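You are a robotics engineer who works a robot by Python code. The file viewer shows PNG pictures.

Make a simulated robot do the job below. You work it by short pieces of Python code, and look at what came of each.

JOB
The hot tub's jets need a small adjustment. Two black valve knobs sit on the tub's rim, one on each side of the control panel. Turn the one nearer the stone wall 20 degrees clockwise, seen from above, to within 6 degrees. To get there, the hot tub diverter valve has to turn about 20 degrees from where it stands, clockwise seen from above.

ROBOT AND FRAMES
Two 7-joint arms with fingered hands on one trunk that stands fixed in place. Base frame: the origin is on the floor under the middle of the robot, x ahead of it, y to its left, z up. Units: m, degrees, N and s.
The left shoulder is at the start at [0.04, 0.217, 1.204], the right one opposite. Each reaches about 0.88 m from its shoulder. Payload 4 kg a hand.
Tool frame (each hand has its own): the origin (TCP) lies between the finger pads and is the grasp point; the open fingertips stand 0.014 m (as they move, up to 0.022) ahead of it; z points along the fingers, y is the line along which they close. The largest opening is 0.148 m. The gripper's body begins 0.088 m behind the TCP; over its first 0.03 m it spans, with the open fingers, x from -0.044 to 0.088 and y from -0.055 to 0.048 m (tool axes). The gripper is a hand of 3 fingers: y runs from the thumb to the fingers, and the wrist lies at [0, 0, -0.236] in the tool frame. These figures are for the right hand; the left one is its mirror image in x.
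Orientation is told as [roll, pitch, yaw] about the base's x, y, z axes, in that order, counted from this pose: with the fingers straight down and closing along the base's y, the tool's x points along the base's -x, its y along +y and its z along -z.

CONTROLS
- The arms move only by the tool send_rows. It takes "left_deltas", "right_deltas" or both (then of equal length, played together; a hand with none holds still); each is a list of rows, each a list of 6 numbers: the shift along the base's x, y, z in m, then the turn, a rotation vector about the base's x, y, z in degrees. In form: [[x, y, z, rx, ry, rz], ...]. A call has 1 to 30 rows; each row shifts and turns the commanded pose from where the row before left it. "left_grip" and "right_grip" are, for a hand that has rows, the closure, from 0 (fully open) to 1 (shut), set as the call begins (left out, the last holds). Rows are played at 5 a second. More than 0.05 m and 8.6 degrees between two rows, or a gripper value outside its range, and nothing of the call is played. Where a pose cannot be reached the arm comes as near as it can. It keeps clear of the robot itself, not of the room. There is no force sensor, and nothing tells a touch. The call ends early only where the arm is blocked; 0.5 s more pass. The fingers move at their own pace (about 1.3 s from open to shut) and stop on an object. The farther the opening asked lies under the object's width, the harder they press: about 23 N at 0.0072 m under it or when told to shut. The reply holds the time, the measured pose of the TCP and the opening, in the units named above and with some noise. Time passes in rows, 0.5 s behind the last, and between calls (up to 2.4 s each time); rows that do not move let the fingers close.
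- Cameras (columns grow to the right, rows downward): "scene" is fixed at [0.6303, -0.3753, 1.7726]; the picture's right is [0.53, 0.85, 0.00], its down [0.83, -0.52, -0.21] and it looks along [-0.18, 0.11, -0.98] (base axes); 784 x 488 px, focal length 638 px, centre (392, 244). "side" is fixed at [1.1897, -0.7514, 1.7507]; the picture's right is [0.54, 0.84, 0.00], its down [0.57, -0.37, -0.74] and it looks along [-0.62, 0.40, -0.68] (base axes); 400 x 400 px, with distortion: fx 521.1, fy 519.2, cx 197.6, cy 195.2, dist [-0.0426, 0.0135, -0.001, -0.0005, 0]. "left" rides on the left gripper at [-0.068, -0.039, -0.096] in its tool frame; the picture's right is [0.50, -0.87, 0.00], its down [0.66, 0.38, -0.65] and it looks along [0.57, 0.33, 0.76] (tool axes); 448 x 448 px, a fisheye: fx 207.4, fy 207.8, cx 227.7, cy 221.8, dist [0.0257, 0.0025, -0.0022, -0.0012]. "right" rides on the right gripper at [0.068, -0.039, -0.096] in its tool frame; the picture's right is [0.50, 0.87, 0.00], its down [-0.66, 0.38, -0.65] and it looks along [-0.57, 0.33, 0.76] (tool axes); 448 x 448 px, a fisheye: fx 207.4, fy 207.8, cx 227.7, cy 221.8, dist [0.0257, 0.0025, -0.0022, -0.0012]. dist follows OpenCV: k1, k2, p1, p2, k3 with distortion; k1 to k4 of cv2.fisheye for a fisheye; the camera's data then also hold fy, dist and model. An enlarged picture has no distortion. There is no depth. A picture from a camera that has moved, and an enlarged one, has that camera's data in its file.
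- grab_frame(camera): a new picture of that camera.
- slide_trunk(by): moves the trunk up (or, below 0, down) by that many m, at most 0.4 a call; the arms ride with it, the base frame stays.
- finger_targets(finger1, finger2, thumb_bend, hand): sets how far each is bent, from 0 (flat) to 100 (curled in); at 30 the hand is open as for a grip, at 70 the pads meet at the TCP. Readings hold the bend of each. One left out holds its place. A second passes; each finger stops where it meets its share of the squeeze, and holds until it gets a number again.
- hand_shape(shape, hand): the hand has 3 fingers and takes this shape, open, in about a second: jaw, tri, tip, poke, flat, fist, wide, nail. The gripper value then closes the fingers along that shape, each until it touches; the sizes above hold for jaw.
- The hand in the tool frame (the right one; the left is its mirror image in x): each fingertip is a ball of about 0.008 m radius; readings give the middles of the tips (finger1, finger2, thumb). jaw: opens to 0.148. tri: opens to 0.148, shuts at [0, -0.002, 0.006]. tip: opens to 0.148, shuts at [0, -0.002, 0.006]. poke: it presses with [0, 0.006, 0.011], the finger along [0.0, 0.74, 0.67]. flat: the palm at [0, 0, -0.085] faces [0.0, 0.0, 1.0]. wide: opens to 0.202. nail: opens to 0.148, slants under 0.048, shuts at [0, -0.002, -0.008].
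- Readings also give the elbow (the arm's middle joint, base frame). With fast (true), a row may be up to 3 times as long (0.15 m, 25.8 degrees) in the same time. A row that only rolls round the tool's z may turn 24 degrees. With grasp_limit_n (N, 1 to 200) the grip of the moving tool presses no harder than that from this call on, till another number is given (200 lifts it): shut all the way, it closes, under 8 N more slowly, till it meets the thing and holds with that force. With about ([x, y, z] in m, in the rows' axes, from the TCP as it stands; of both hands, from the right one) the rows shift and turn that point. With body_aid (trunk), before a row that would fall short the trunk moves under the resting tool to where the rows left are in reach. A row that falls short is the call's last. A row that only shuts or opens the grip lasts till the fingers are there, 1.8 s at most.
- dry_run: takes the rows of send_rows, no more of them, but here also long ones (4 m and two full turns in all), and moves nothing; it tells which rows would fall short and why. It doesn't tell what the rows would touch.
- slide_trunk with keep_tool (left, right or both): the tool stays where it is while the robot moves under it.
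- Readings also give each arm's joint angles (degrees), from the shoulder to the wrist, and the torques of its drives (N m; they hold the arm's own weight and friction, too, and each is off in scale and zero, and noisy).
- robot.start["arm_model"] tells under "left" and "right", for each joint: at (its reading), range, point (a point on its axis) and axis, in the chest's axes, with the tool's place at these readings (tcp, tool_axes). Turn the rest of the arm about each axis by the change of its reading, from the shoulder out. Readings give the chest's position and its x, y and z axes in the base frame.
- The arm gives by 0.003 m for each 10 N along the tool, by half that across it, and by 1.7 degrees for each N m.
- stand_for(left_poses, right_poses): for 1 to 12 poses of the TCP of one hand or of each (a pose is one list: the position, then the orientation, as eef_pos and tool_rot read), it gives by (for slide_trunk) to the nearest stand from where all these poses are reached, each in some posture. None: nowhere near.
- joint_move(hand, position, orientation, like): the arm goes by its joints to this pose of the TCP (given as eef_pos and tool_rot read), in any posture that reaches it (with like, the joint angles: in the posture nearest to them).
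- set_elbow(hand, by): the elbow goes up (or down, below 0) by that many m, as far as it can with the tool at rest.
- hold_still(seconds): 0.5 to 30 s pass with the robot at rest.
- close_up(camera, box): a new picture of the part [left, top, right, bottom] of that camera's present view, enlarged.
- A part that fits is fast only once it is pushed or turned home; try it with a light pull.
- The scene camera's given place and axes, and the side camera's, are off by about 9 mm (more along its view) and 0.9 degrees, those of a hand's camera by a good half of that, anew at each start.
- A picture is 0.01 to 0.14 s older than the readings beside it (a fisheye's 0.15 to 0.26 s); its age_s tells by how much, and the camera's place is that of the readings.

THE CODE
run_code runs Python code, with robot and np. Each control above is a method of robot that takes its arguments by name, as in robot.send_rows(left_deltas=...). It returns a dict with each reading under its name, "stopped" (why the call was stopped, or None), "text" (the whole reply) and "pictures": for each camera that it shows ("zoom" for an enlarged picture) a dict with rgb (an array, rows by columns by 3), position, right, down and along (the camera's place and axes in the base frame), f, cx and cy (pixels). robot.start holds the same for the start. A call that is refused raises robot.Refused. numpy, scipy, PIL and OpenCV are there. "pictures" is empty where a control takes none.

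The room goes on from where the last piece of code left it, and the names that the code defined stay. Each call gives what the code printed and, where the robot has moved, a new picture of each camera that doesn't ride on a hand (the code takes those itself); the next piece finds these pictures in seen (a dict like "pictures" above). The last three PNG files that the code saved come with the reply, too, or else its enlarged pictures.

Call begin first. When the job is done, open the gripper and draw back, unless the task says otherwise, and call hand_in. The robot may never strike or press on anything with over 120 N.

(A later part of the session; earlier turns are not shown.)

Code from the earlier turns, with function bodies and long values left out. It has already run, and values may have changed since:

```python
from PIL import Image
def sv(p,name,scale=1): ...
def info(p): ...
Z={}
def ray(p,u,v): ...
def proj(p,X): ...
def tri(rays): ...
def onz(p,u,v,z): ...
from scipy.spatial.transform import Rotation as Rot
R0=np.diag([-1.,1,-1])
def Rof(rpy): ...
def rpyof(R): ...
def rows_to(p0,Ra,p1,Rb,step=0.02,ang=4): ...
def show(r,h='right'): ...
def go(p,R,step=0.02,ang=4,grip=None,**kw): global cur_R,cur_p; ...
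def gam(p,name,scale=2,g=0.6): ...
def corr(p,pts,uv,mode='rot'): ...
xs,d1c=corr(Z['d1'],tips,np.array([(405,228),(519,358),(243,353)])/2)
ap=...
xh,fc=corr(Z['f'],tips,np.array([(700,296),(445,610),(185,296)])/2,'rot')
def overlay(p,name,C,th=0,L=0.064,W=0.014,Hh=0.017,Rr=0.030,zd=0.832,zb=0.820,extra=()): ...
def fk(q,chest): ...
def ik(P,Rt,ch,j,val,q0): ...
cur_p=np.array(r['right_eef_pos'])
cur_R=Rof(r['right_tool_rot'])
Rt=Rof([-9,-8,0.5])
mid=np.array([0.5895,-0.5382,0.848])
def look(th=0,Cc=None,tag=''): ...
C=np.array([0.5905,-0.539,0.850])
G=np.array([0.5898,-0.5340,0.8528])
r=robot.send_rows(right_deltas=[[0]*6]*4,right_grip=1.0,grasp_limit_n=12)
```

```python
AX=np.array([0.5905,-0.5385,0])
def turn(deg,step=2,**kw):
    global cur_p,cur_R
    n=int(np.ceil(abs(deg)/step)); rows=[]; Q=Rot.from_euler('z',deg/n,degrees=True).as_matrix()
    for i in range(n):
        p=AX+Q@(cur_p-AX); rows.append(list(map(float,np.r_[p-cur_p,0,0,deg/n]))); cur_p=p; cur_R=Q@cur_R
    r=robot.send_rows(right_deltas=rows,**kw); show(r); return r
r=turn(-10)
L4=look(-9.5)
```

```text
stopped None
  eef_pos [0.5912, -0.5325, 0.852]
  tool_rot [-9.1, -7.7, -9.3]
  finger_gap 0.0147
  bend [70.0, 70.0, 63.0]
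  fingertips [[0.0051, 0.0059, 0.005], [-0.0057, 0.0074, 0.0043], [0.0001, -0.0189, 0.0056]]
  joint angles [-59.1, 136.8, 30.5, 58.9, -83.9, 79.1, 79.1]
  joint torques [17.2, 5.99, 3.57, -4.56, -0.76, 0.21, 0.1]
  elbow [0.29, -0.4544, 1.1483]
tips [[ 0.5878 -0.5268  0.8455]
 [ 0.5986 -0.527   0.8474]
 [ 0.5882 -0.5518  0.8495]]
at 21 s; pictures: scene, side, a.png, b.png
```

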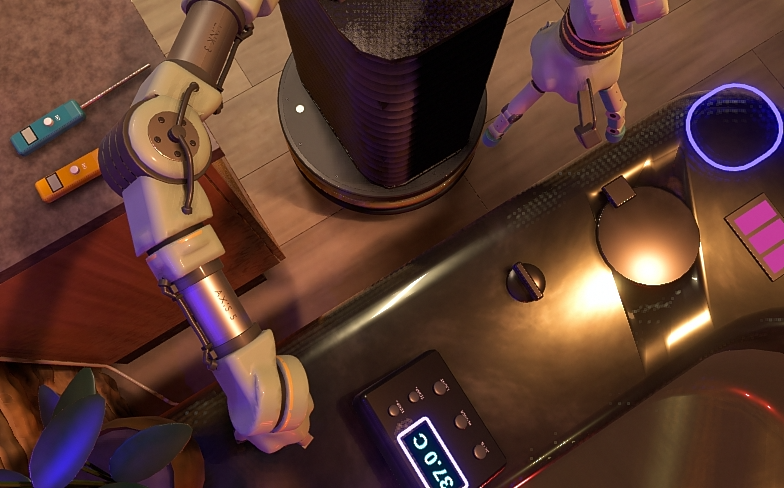

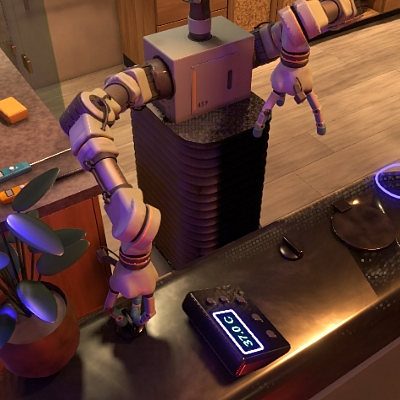

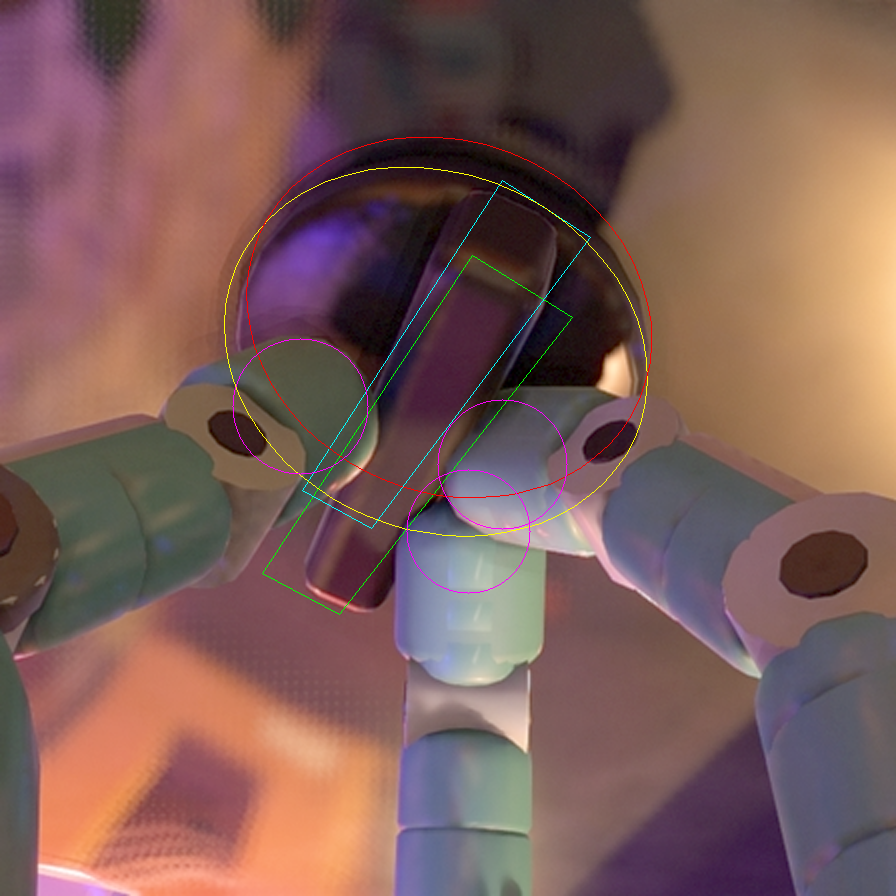

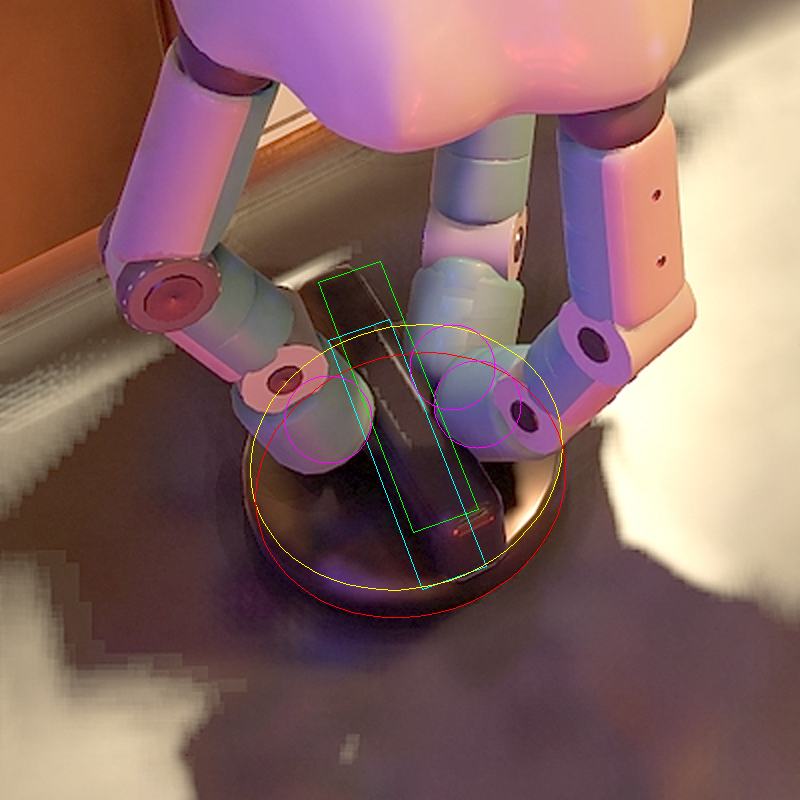

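```python
r=robot.send_rows(right_deltas=[[0]*6]*3,right_grip=0.72); show(r)
r=go(cur_p+[0,0,0.028],cur_R,step=0.007)
tt=np.array(r['right_fingertips']); midt=(tt[1]+tt[2])/2; print(midt,np.linalg.norm(tt[1]-tt[2]))
def pose(phi,z,tilt=10):
    R=Rot.from_euler('z',phi-60,degrees=True).as_matrix()@Rot.from_rotvec(-tilt*np.array([0.5,0.866,0]),degrees=True).as_matrix()@R0
    return np.array([AX[0],AX[1],z])-R@midt,R
p1,R1=pose(43,0.872); p2,R2=pose(43,0.844); p3,R3=pose(3,0.844); p4,R4=pose(10,0.88)
print(p1,rpyof(R1),p3,rpyof(R3))
print(robot.dry_run(right_deltas=rows_to(cur_p,cur_R,p1,R1)+rows_to(p1,R1,p2,R2)+rows_to(p2,R2,p3,R3)+rows_to(p3,R3,p4,R4))['text'])
```

```text
stopped None
  eef_pos [0.5908, -0.5327, 0.8519]
  tool_rot [-9.4, -7.6, -9.6]
  finger_gap 0.0418
  bend [58.0, 59.0, 59.0]
  fingertips [[0.0244, 0.0155, 0.0057], [-0.0247, 0.0144, 0.0063], [-0.0003, -0.0287, 0.0063]]
  joint angles [-59.1, 136.9, 30.4, 59.0, -84.0, 79.1, 79.4]
  joint torques [17.77, 6.8, 4.55, -3.88, -0.36, 0.12, -0.02]
  elbow [0.2894, -0.4558, 1.1468]
stopped None
  eef_pos [0.5911, -0.5342, 0.8799]
  tool_rot [-9.4, -7.6, -9.6]
  finger_gap 0.0418
  bend [58.0, 59.0, 59.0]
  fingertips [[0.0244, 0.0155, 0.0057], [-0.0247, 0.0144, 0.0063], [-0.0003, -0.0287, 0.0063]]
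  joint angles [-56.5, 137.2, 31.1, 57.9, -85.5, 83.6, 76.8]
  joint torques [17.95, 6.99, 3.96, -3.81, -0.41, 0.2, -0.05]
  elbow [0.2868, -0.4551, 1.1564]
[-0.0125 -0.0072  0.0063] 0.04952746712683781
[ 0.58   -0.5274  0.8757] [ -5.0384  -8.6489 -16.6188] [ 0.5896 -0.5232  0.8477] [ -5.0384  -8.6489 -56.6188]
every row is in reach
right fingertips at the last pose, as now bent (base frame): [[0.584, -0.495, 0.872], [0.616, -0.533, 0.88], [0.566, -0.542, 0.88]]
at 24 s; pictures: scene, side
```

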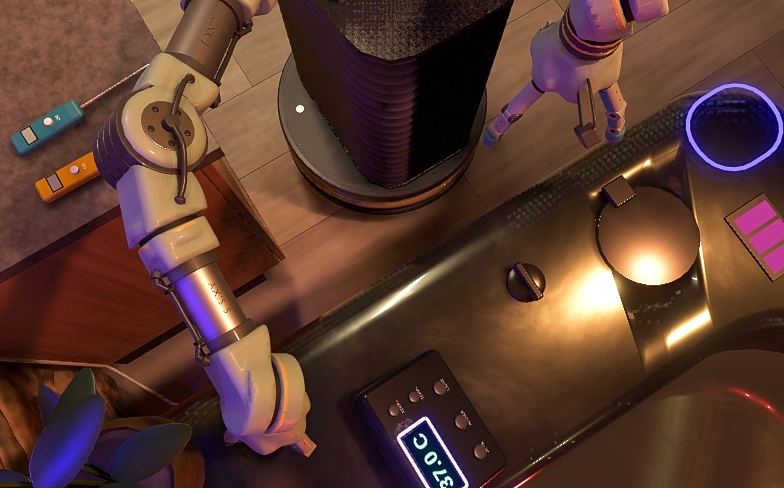

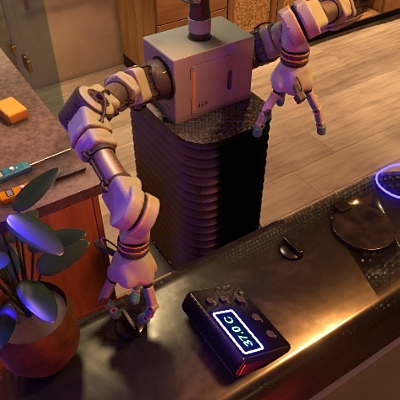

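```python
p1,R1=pose(44,0.872)
r=go(p1,R1,step=0.005,ang=3)
p2,R2=pose(44,0.858)
r=go(p2,R2,step=0.005)
L5=look(0)
```

```text
stopped None
  eef_pos [0.5799, -0.5263, 0.8739]
  tool_rot [-5.3, -8.5, -15.8]
  finger_gap 0.0418
  bend [58.0, 59.0, 59.0]
  fingertips [[0.0244, 0.0155, 0.0057], [-0.0247, 0.0144, 0.0063], [-0.0003, -0.0287, 0.0063]]
  joint angles [-54.9, 134.5, 31.5, 61.9, -84.6, 82.2, 84.0]
  joint torques [16.77, 7.01, 4.91, -3.47, -0.2, 0.28, 0.03]
  elbow [0.2709, -0.4645, 1.1629]
stopped None
  eef_pos [0.5805, -0.5263, 0.8624]
  tool_rot [-5.2, -8.5, -15.8]
  finger_gap 0.0418
  bend [58.0, 59.0, 59.0]
  fingertips [[0.0244, 0.0155, 0.0057], [-0.0247, 0.0144, 0.0063], [-0.0003, -0.0287, 0.0063]]
  joint angles [-56.3, 134.2, 31.7, 62.3, -84.3, 80.4, 85.2]
  joint torques [16.48, 7.77, 5.24, -3.82, -0.22, 0.2, -0.1]
  elbow [0.2762, -0.4679, 1.1513]
tips [[ 0.5616 -0.5061  0.8496]
 [ 0.6081 -0.5204  0.8564]
 [ 0.5727 -0.555   0.8566]]
at 27 s; pictures: scene, side, a.png, b.png
```

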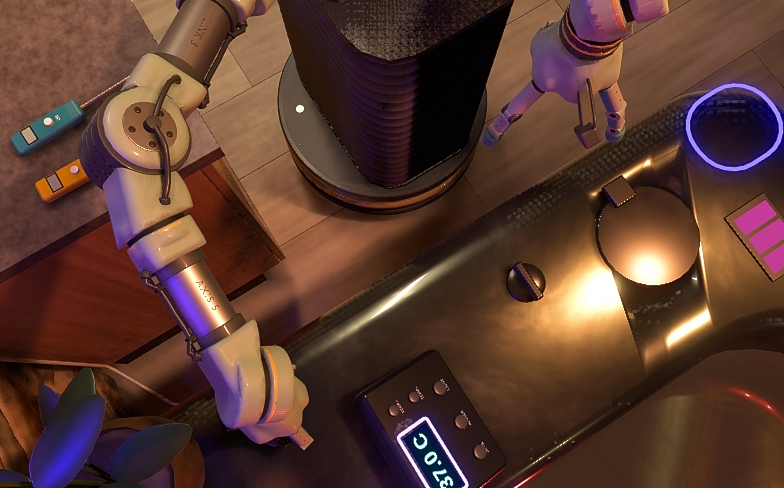

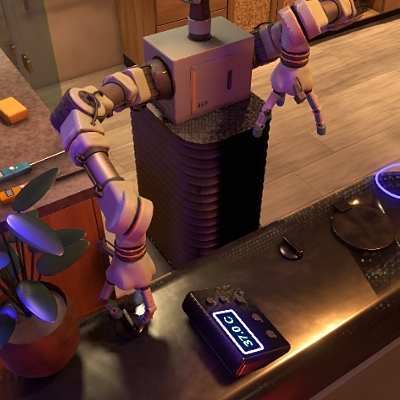

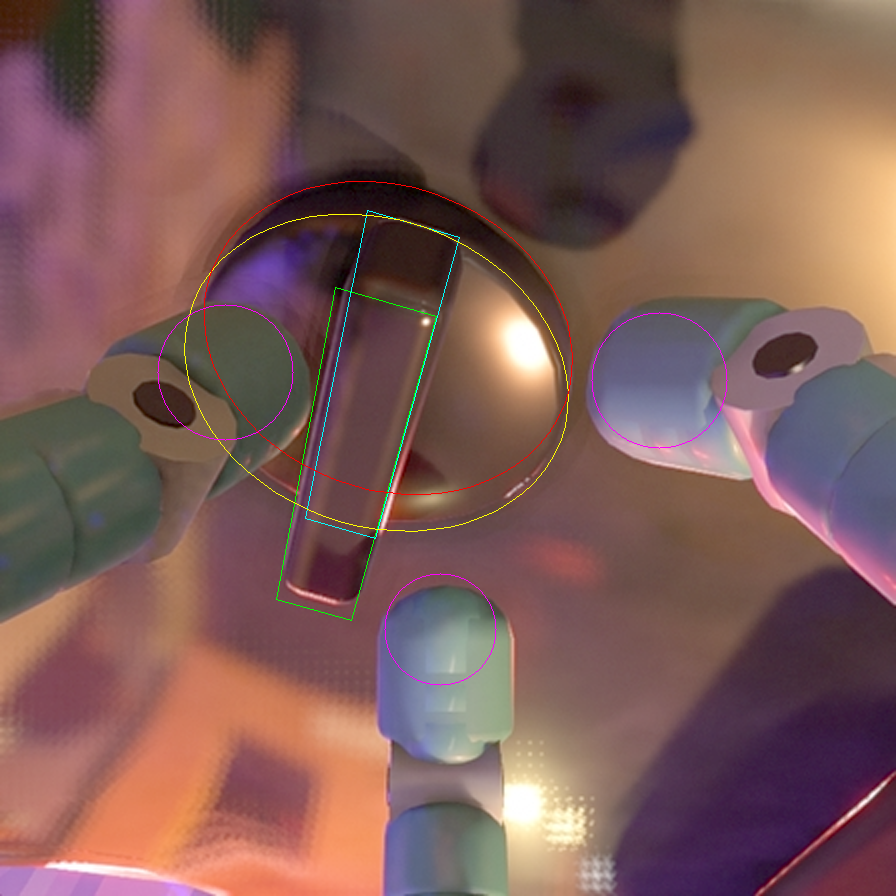

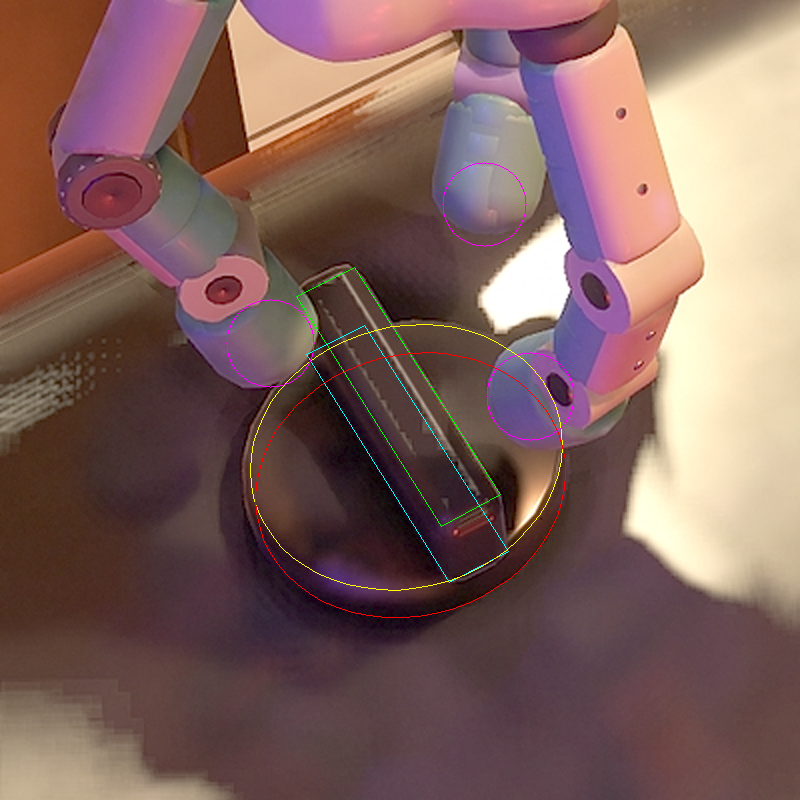

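```python
p2,R2=pose(44,0.8455)
r=go(p2,R2,step=0.004)
r=turn(-20)
L6=look(-10)
```

```text
stopped None
  eef_pos [0.5802, -0.5264, 0.8483]
  tool_rot [-5.2, -8.5, -15.8]
  finger_gap 0.0418
  bend [58.0, 59.0, 59.0]
  fingertips [[0.0244, 0.0155, 0.0057], [-0.0247, 0.0144, 0.0063], [-0.0003, -0.0287, 0.0063]]
  joint angles [-57.5, 133.9, 31.8, 62.8, -84.1, 78.6, 86.4]
  joint torques [16.74, 7.3, 4.98, -3.25, -0.25, 0.04, 0.03]
  elbow [0.2784, -0.468, 1.1491]
stopped None
  eef_pos [0.5852, -0.526, 0.8478]
  tool_rot [-5.3, -8.5, -35.7]
  finger_gap 0.0409
  bend [58.0, 59.0, 59.0]
  fingertips [[0.0244, 0.0155, 0.0057], [-0.0247, 0.0144, 0.0063], [-0.0003, -0.0287, 0.0063]]
  joint angles [-59.2, 137.8, 29.6, 58.5, -82.3, 81.4, 103.8]
  joint torques [16.95, 7.65, 5.07, -3.48, 0.45, 0.56, 0.12]
  elbow [0.2944, -0.4498, 1.1511]
tips [[ 0.5753 -0.5004  0.8372]
 [ 0.614  -0.5299  0.8439]
 [ 0.5687 -0.5501  0.8443]]
at 31 s; pictures: scene, side, a.png, b.png
```

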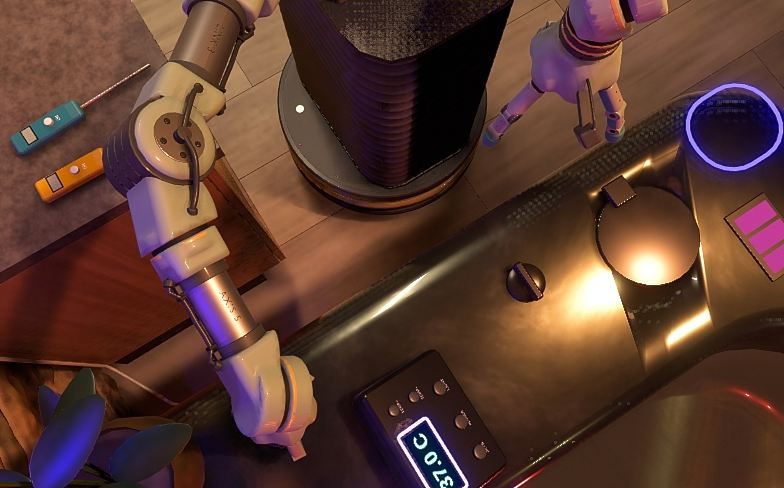

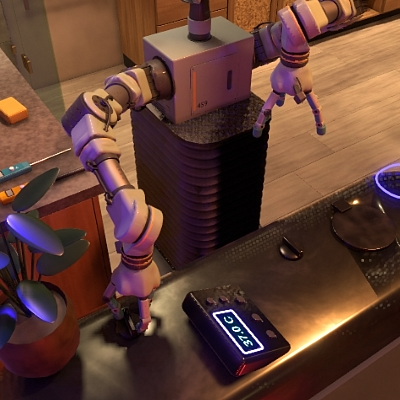

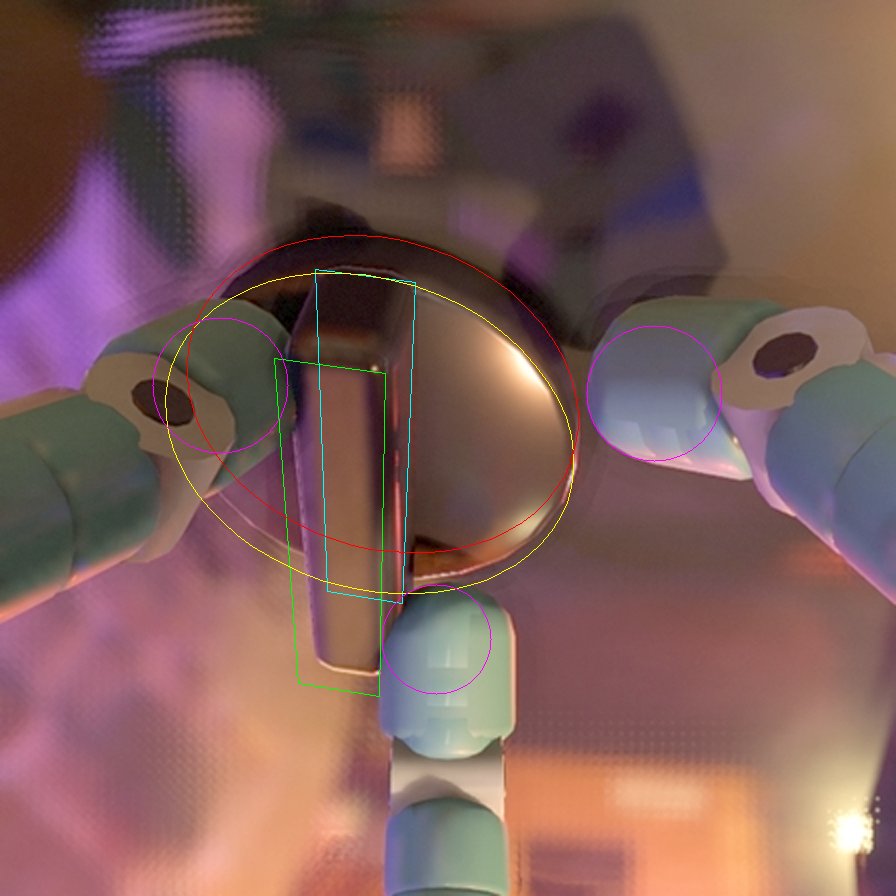

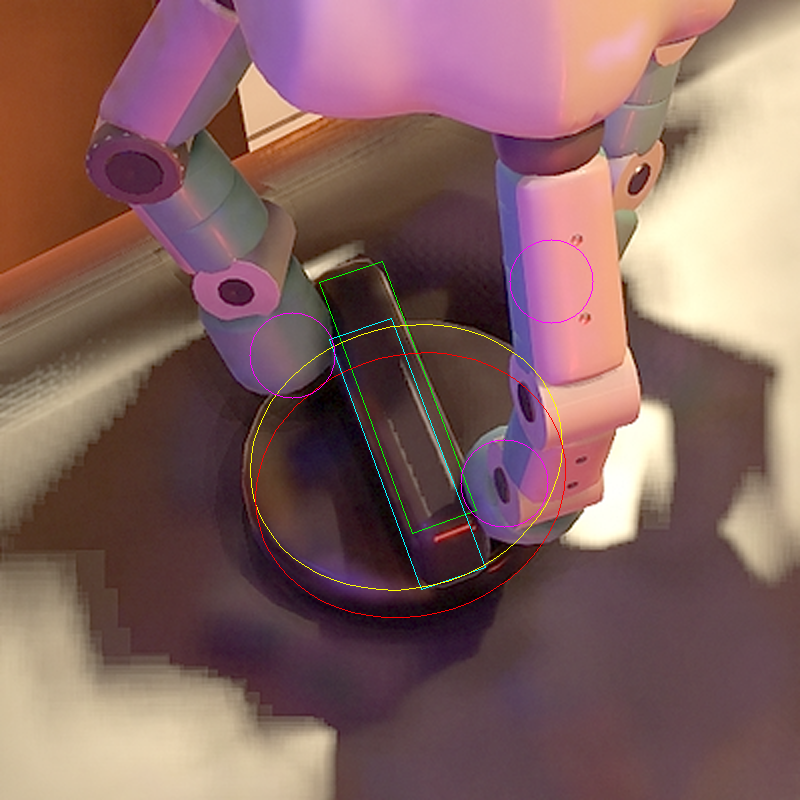

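```python
r=turn(-11,step=1.5)
L7=look(-19.5)
```

```text
stopped None
  eef_pos [0.5861, -0.5246, 0.8483]
  tool_rot [-5.6, -8.5, -46.4]
  finger_gap 0.0406
  bend [58.0, 59.0, 59.0]
  fingertips [[0.0244, 0.0155, 0.0057], [-0.0252, 0.014, 0.0061], [0.0001, -0.028, 0.0054]]
  joint angles [-60.6, 140.0, 28.4, 55.4, -81.1, 83.6, 112.2]
  joint torques [17.92, 8.29, 5.36, -3.05, 0.77, 0.58, 0.09]
  elbow [0.3051, -0.4398, 1.1446]
tips [[ 0.5811 -0.4974  0.8376]
 [ 0.6138 -0.5341  0.8447]
 [ 0.5655 -0.5447  0.8452]]
at 33 s; pictures: scene, side, a.png, b.png
```

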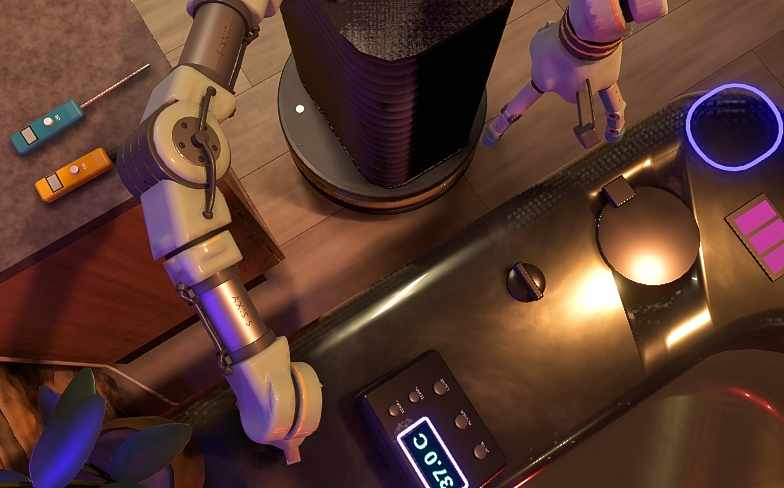

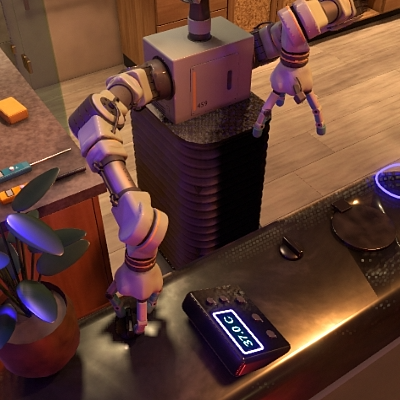

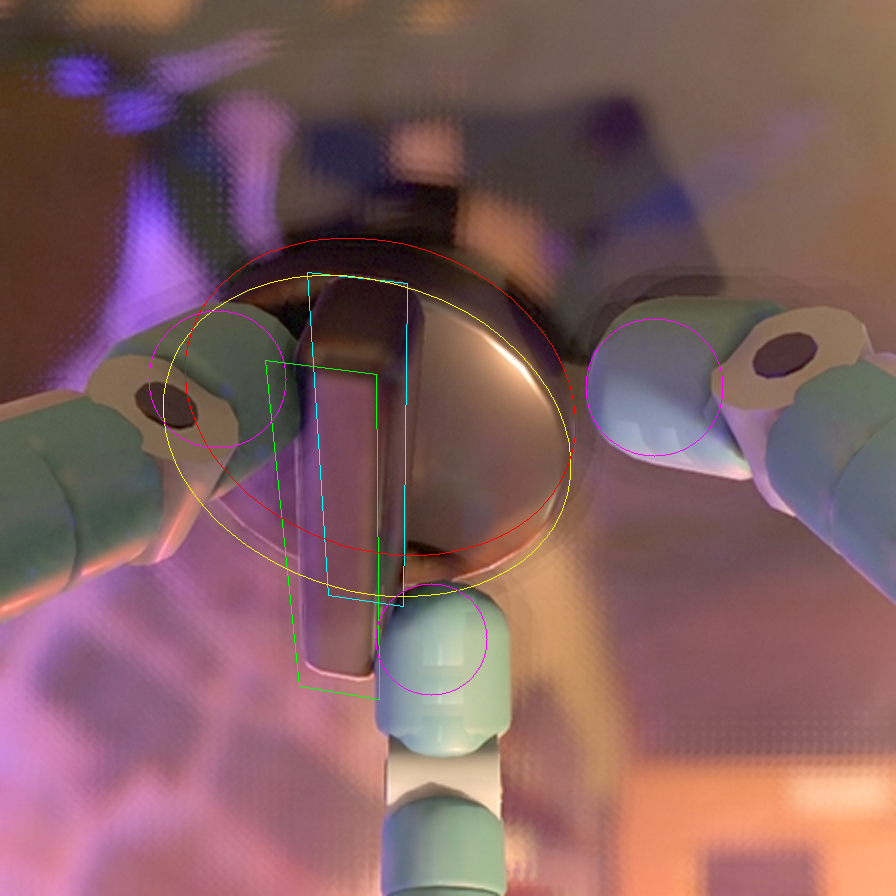

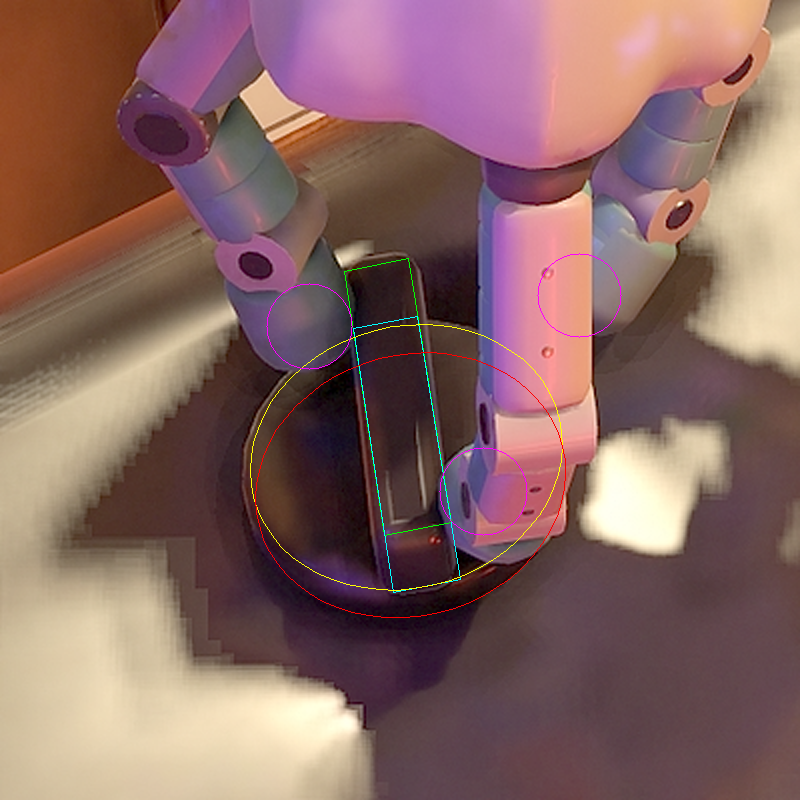

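```python
r=turn(14,step=2)
r=go(cur_p+[-0.004,0.004,0.04],cur_R,step=0.007)
r=go([0.48,-0.44,0.96],Rof([-8,-12,-15]),step=0.02)
r=robot.close_up(camera='scene',box=[228,385,328,465]); Z['s9']=r['pictures']['zoom']
r=robot.close_up(camera='side',box=[95,290,165,360]); Z['d9']=r['pictures']['zoom']
Image.fromarray(np.vstack([Z['s0']['rgb'],Z['s9']['rgb']])).save('a.png')
Image.fromarray(np.hstack([Z['d0']['rgb'],Z['d9']['rgb']])).resize((1600,800),Image.LANCZOS).save('b.png')
```

```text
stopped None
  eef_pos [0.5836, -0.525, 0.8483]
  tool_rot [-5.1, -8.8, -32.7]
  finger_gap 0.0429
  bend [58.0, 59.0, 58.0]
  fingertips [[0.0244, 0.0155, 0.0057], [-0.0252, 0.014, 0.0061], [0.001, -0.0264, 0.005]]
  joint angles [-58.5, 136.8, 30.5, 60.2, -83.7, 80.9, 102.2]
  joint torques [18.2, 6.41, 5.1, -3.46, -0.34, 0.12, -0.04]
  elbow [0.2876, -0.4569, 1.1466]
stopped None
  eef_pos [0.5796, -0.5189, 0.8879]
  tool_rot [-5.1, -8.8, -32.7]
  finger_gap 0.0413
  bend [58.0, 59.0, 59.0]
  fingertips [[0.0244, 0.0155, 0.0057], [-0.0252, 0.014, 0.0061], [-0.0004, -0.0288, 0.0059]]
  joint angles [-53.5, 137.7, 28.6, 60.7, -83.5, 85.2, 99.9]
  joint torques [17.51, 7.35, 4.05, -4.03, -0.25, 0.28, -0.03]
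  elbow [0.2819, -0.4533, 1.1703]
stopped None
  eef_pos [0.4778, -0.4407, 0.958]
  tool_rot [-8.3, -12.0, -15.2]
  finger_gap 0.0413
  bend [58.0, 59.0, 59.0]
  fingertips [[0.0244, 0.0155, 0.0057], [-0.0252, 0.014, 0.0061], [-0.0004, -0.0288, 0.0059]]
  joint angles [-26.1, 131.9, 23.5, 100.1, -94.2, 86.2, 108.9]
  joint torques [12.28, 10.32, 5.55, -3.3, -0.43, 0.29, -0.05]
  elbow [0.1761, -0.4811, 1.241]
at 39 s; pictures: scene, side, a.png, b.png
```

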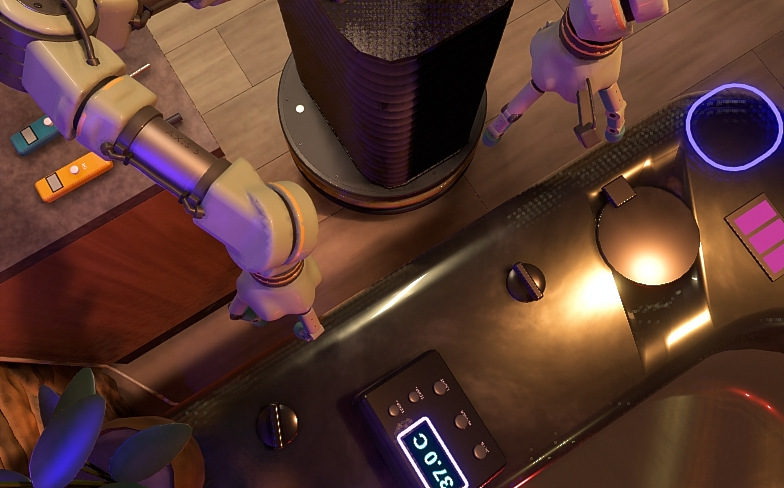

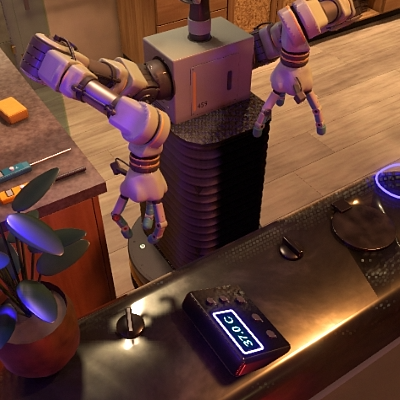

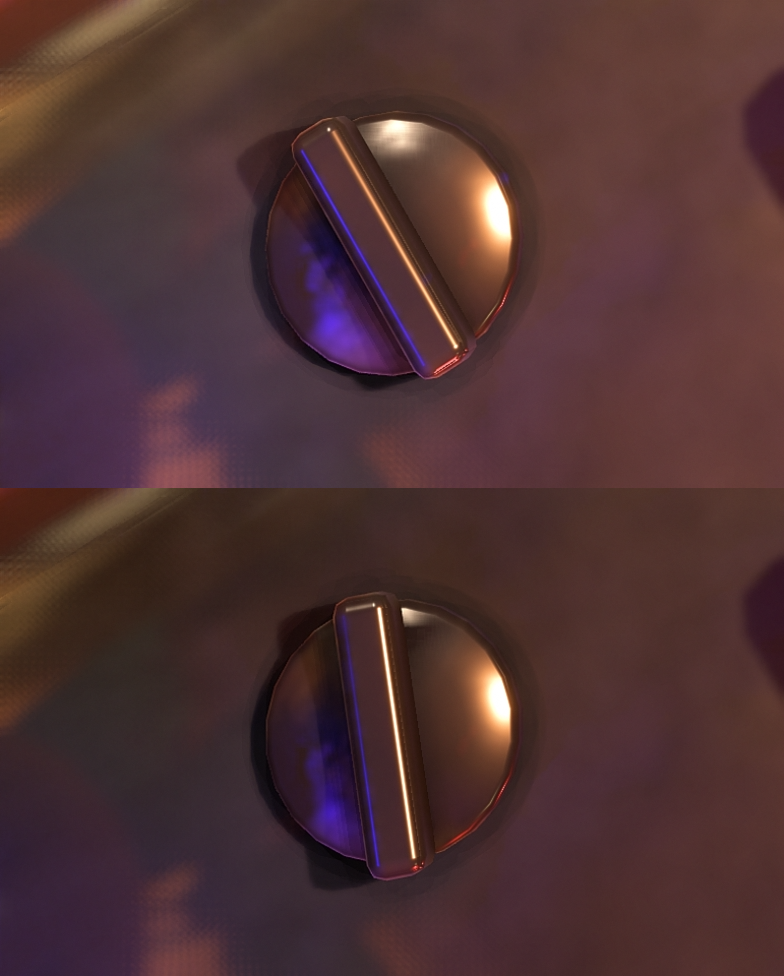

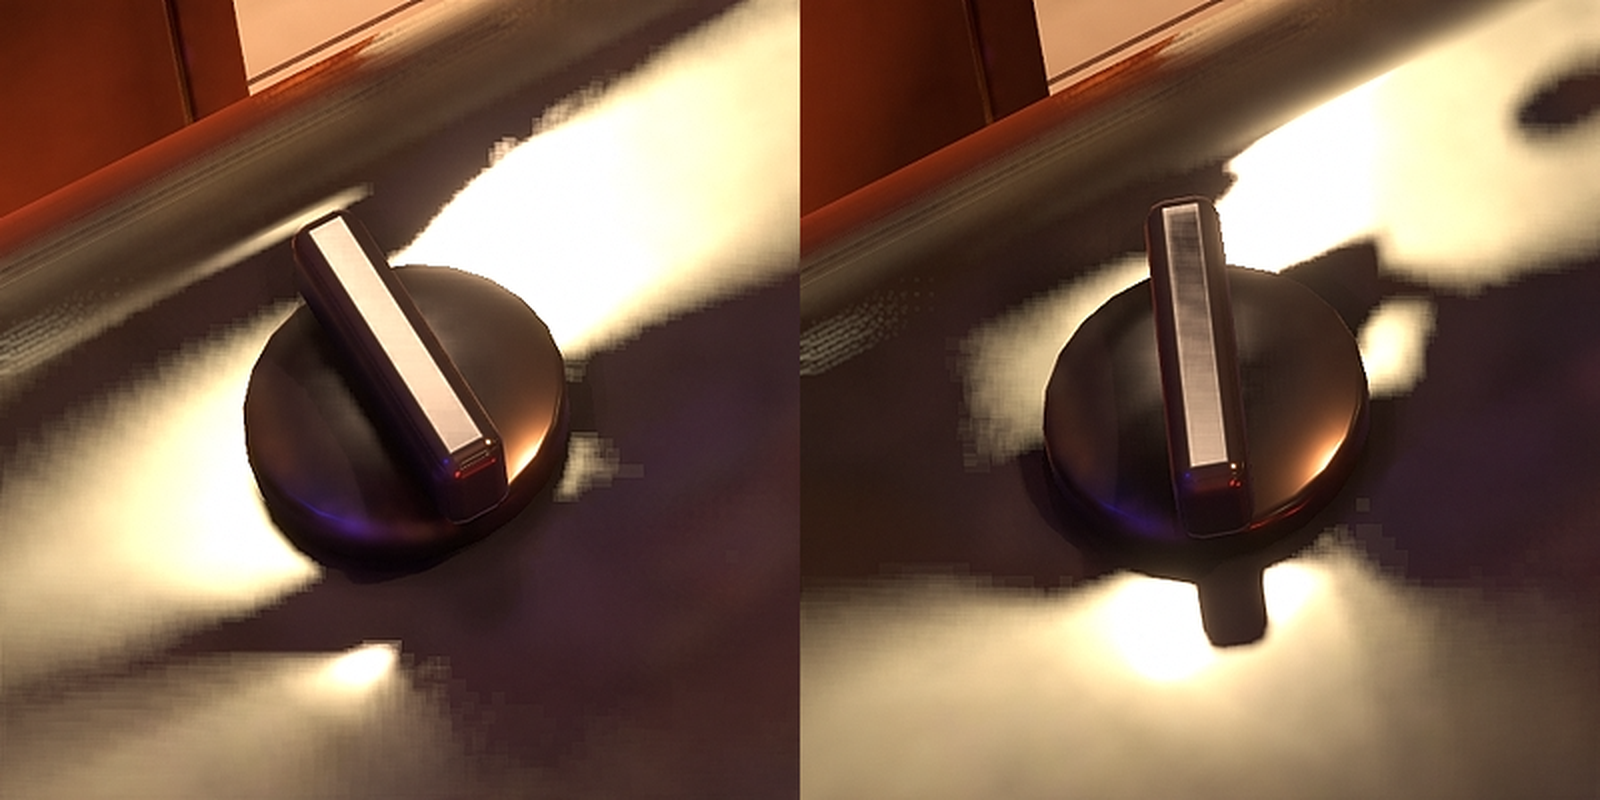

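```python
def ang(p,a,b,z=0.845):
    d=onz(p,*b,z)-onz(p,*a,z); return np.degrees(np.arctan2(d[1],d[0]))
s_a=ang(Z['s0'],(333,133),(456,348)); s_b=ang(Z['s9'],(381,608-488),(413,858-488))
d_a=ang(Z['d0'],(324/2,224/2),(466/2,445/2)); d_b=ang(Z['d9'],(380/2,206/2),(409/2,464/2))
print('scene',s_a,s_b,s_b-s_a,'side',d_a,d_b,d_b-d_a)
r=go([0.38,-0.39,1.02],Rof([0,0,0]),step=0.02)
r=robot.send_rows(right_deltas=[[0]*6]*5,right_grip=0.0); show(r)
robot.hold_still(seconds=3)
r=robot.close_up(camera='scene',box=[228,385,328,465]); Z['s10']=r['pictures']['zoom']
Image.fromarray(np.vstack([Z['s9']['rgb'],Z['s10']['rgb']])).save('a.png')
```

```text
scene 0.44698063181334535 -22.14348872175343 -22.590469353566778 side 0.09332713015191564 -21.833421570283534 -21.92674870043545
stopped None
  eef_pos [0.3794, -0.3895, 1.0212]
  tool_rot [-0.3, 0.1, -0.1]
  finger_gap 0.0413
  bend [58.0, 59.0, 59.0]
  fingertips [[0.0244, 0.0155, 0.0057], [-0.0252, 0.014, 0.0061], [-0.0004, -0.0288, 0.0059]]
  joint angles [-11.3, 130.2, 22.4, 105.6, -83.4, 104.0, 83.8]
  joint torques [9.25, 10.48, 5.74, -4.09, -0.12, 0.36, 0.04]
  elbow [0.1159, -0.4884, 1.2584]
stopped None
  eef_pos [0.3795, -0.3895, 1.0214]
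  tool_rot [-0.2, 0.1, -0.2]
  finger_gap 0.1467
  bend [30.0, 30.0, 31.0]
  fingertips [[0.0709, 0.0403, 0.0065], [-0.0714, 0.0402, 0.0042], [-0.0003, -0.0821, 0.006]]
  joint angles [-11.3, 130.1, 22.5, 105.5, -83.3, 104.1, 83.9]
  joint torques [9.05, 10.41, 5.71, -3.73, -0.19, 0.26, 0.0]
  elbow [0.1159, -0.4884, 1.2584]
at 46 s; pictures: scene, side, a.png
```

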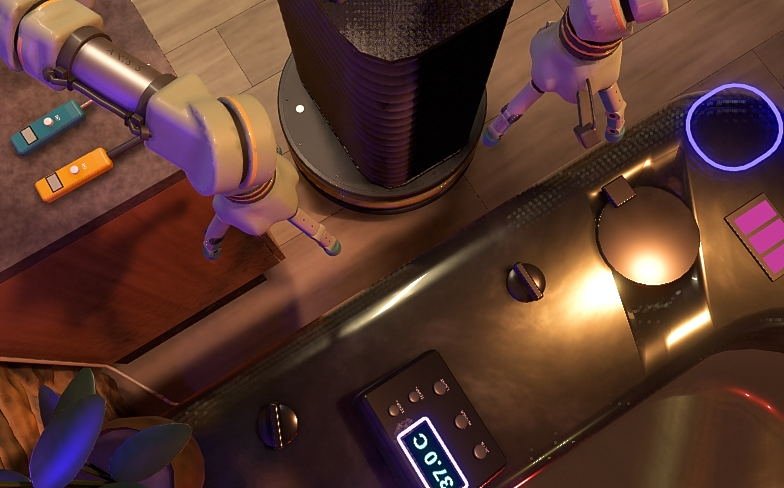

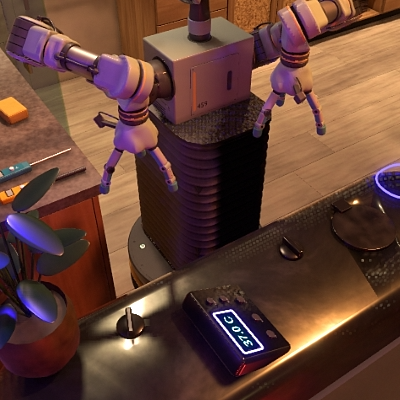

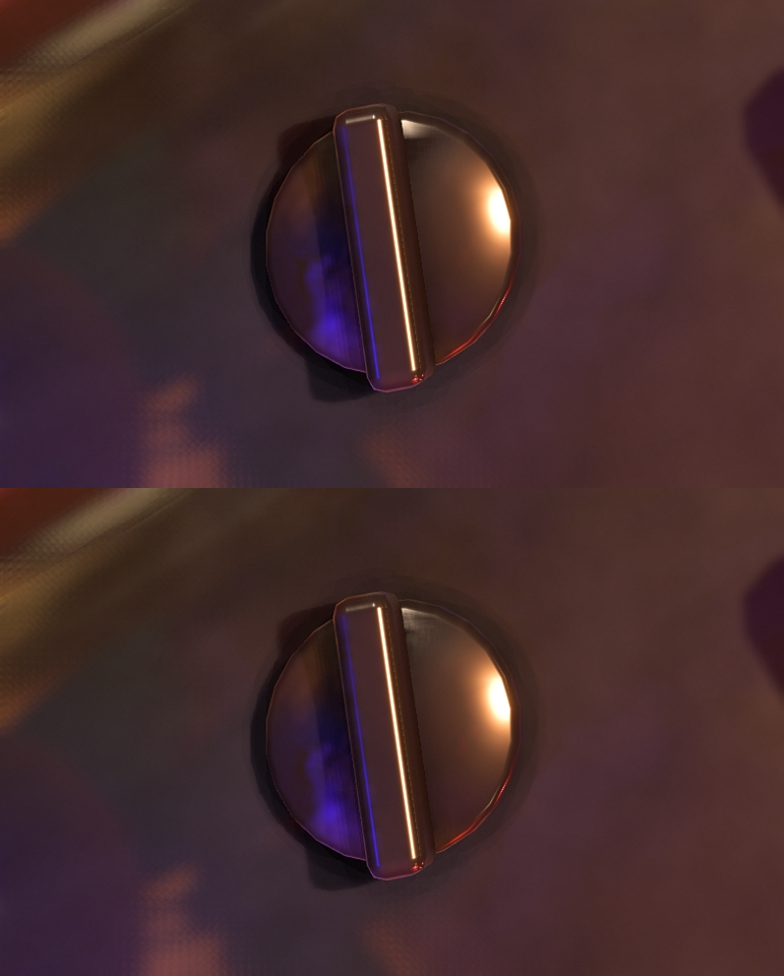

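Request:
hand_in()

```text
Handed in.
```

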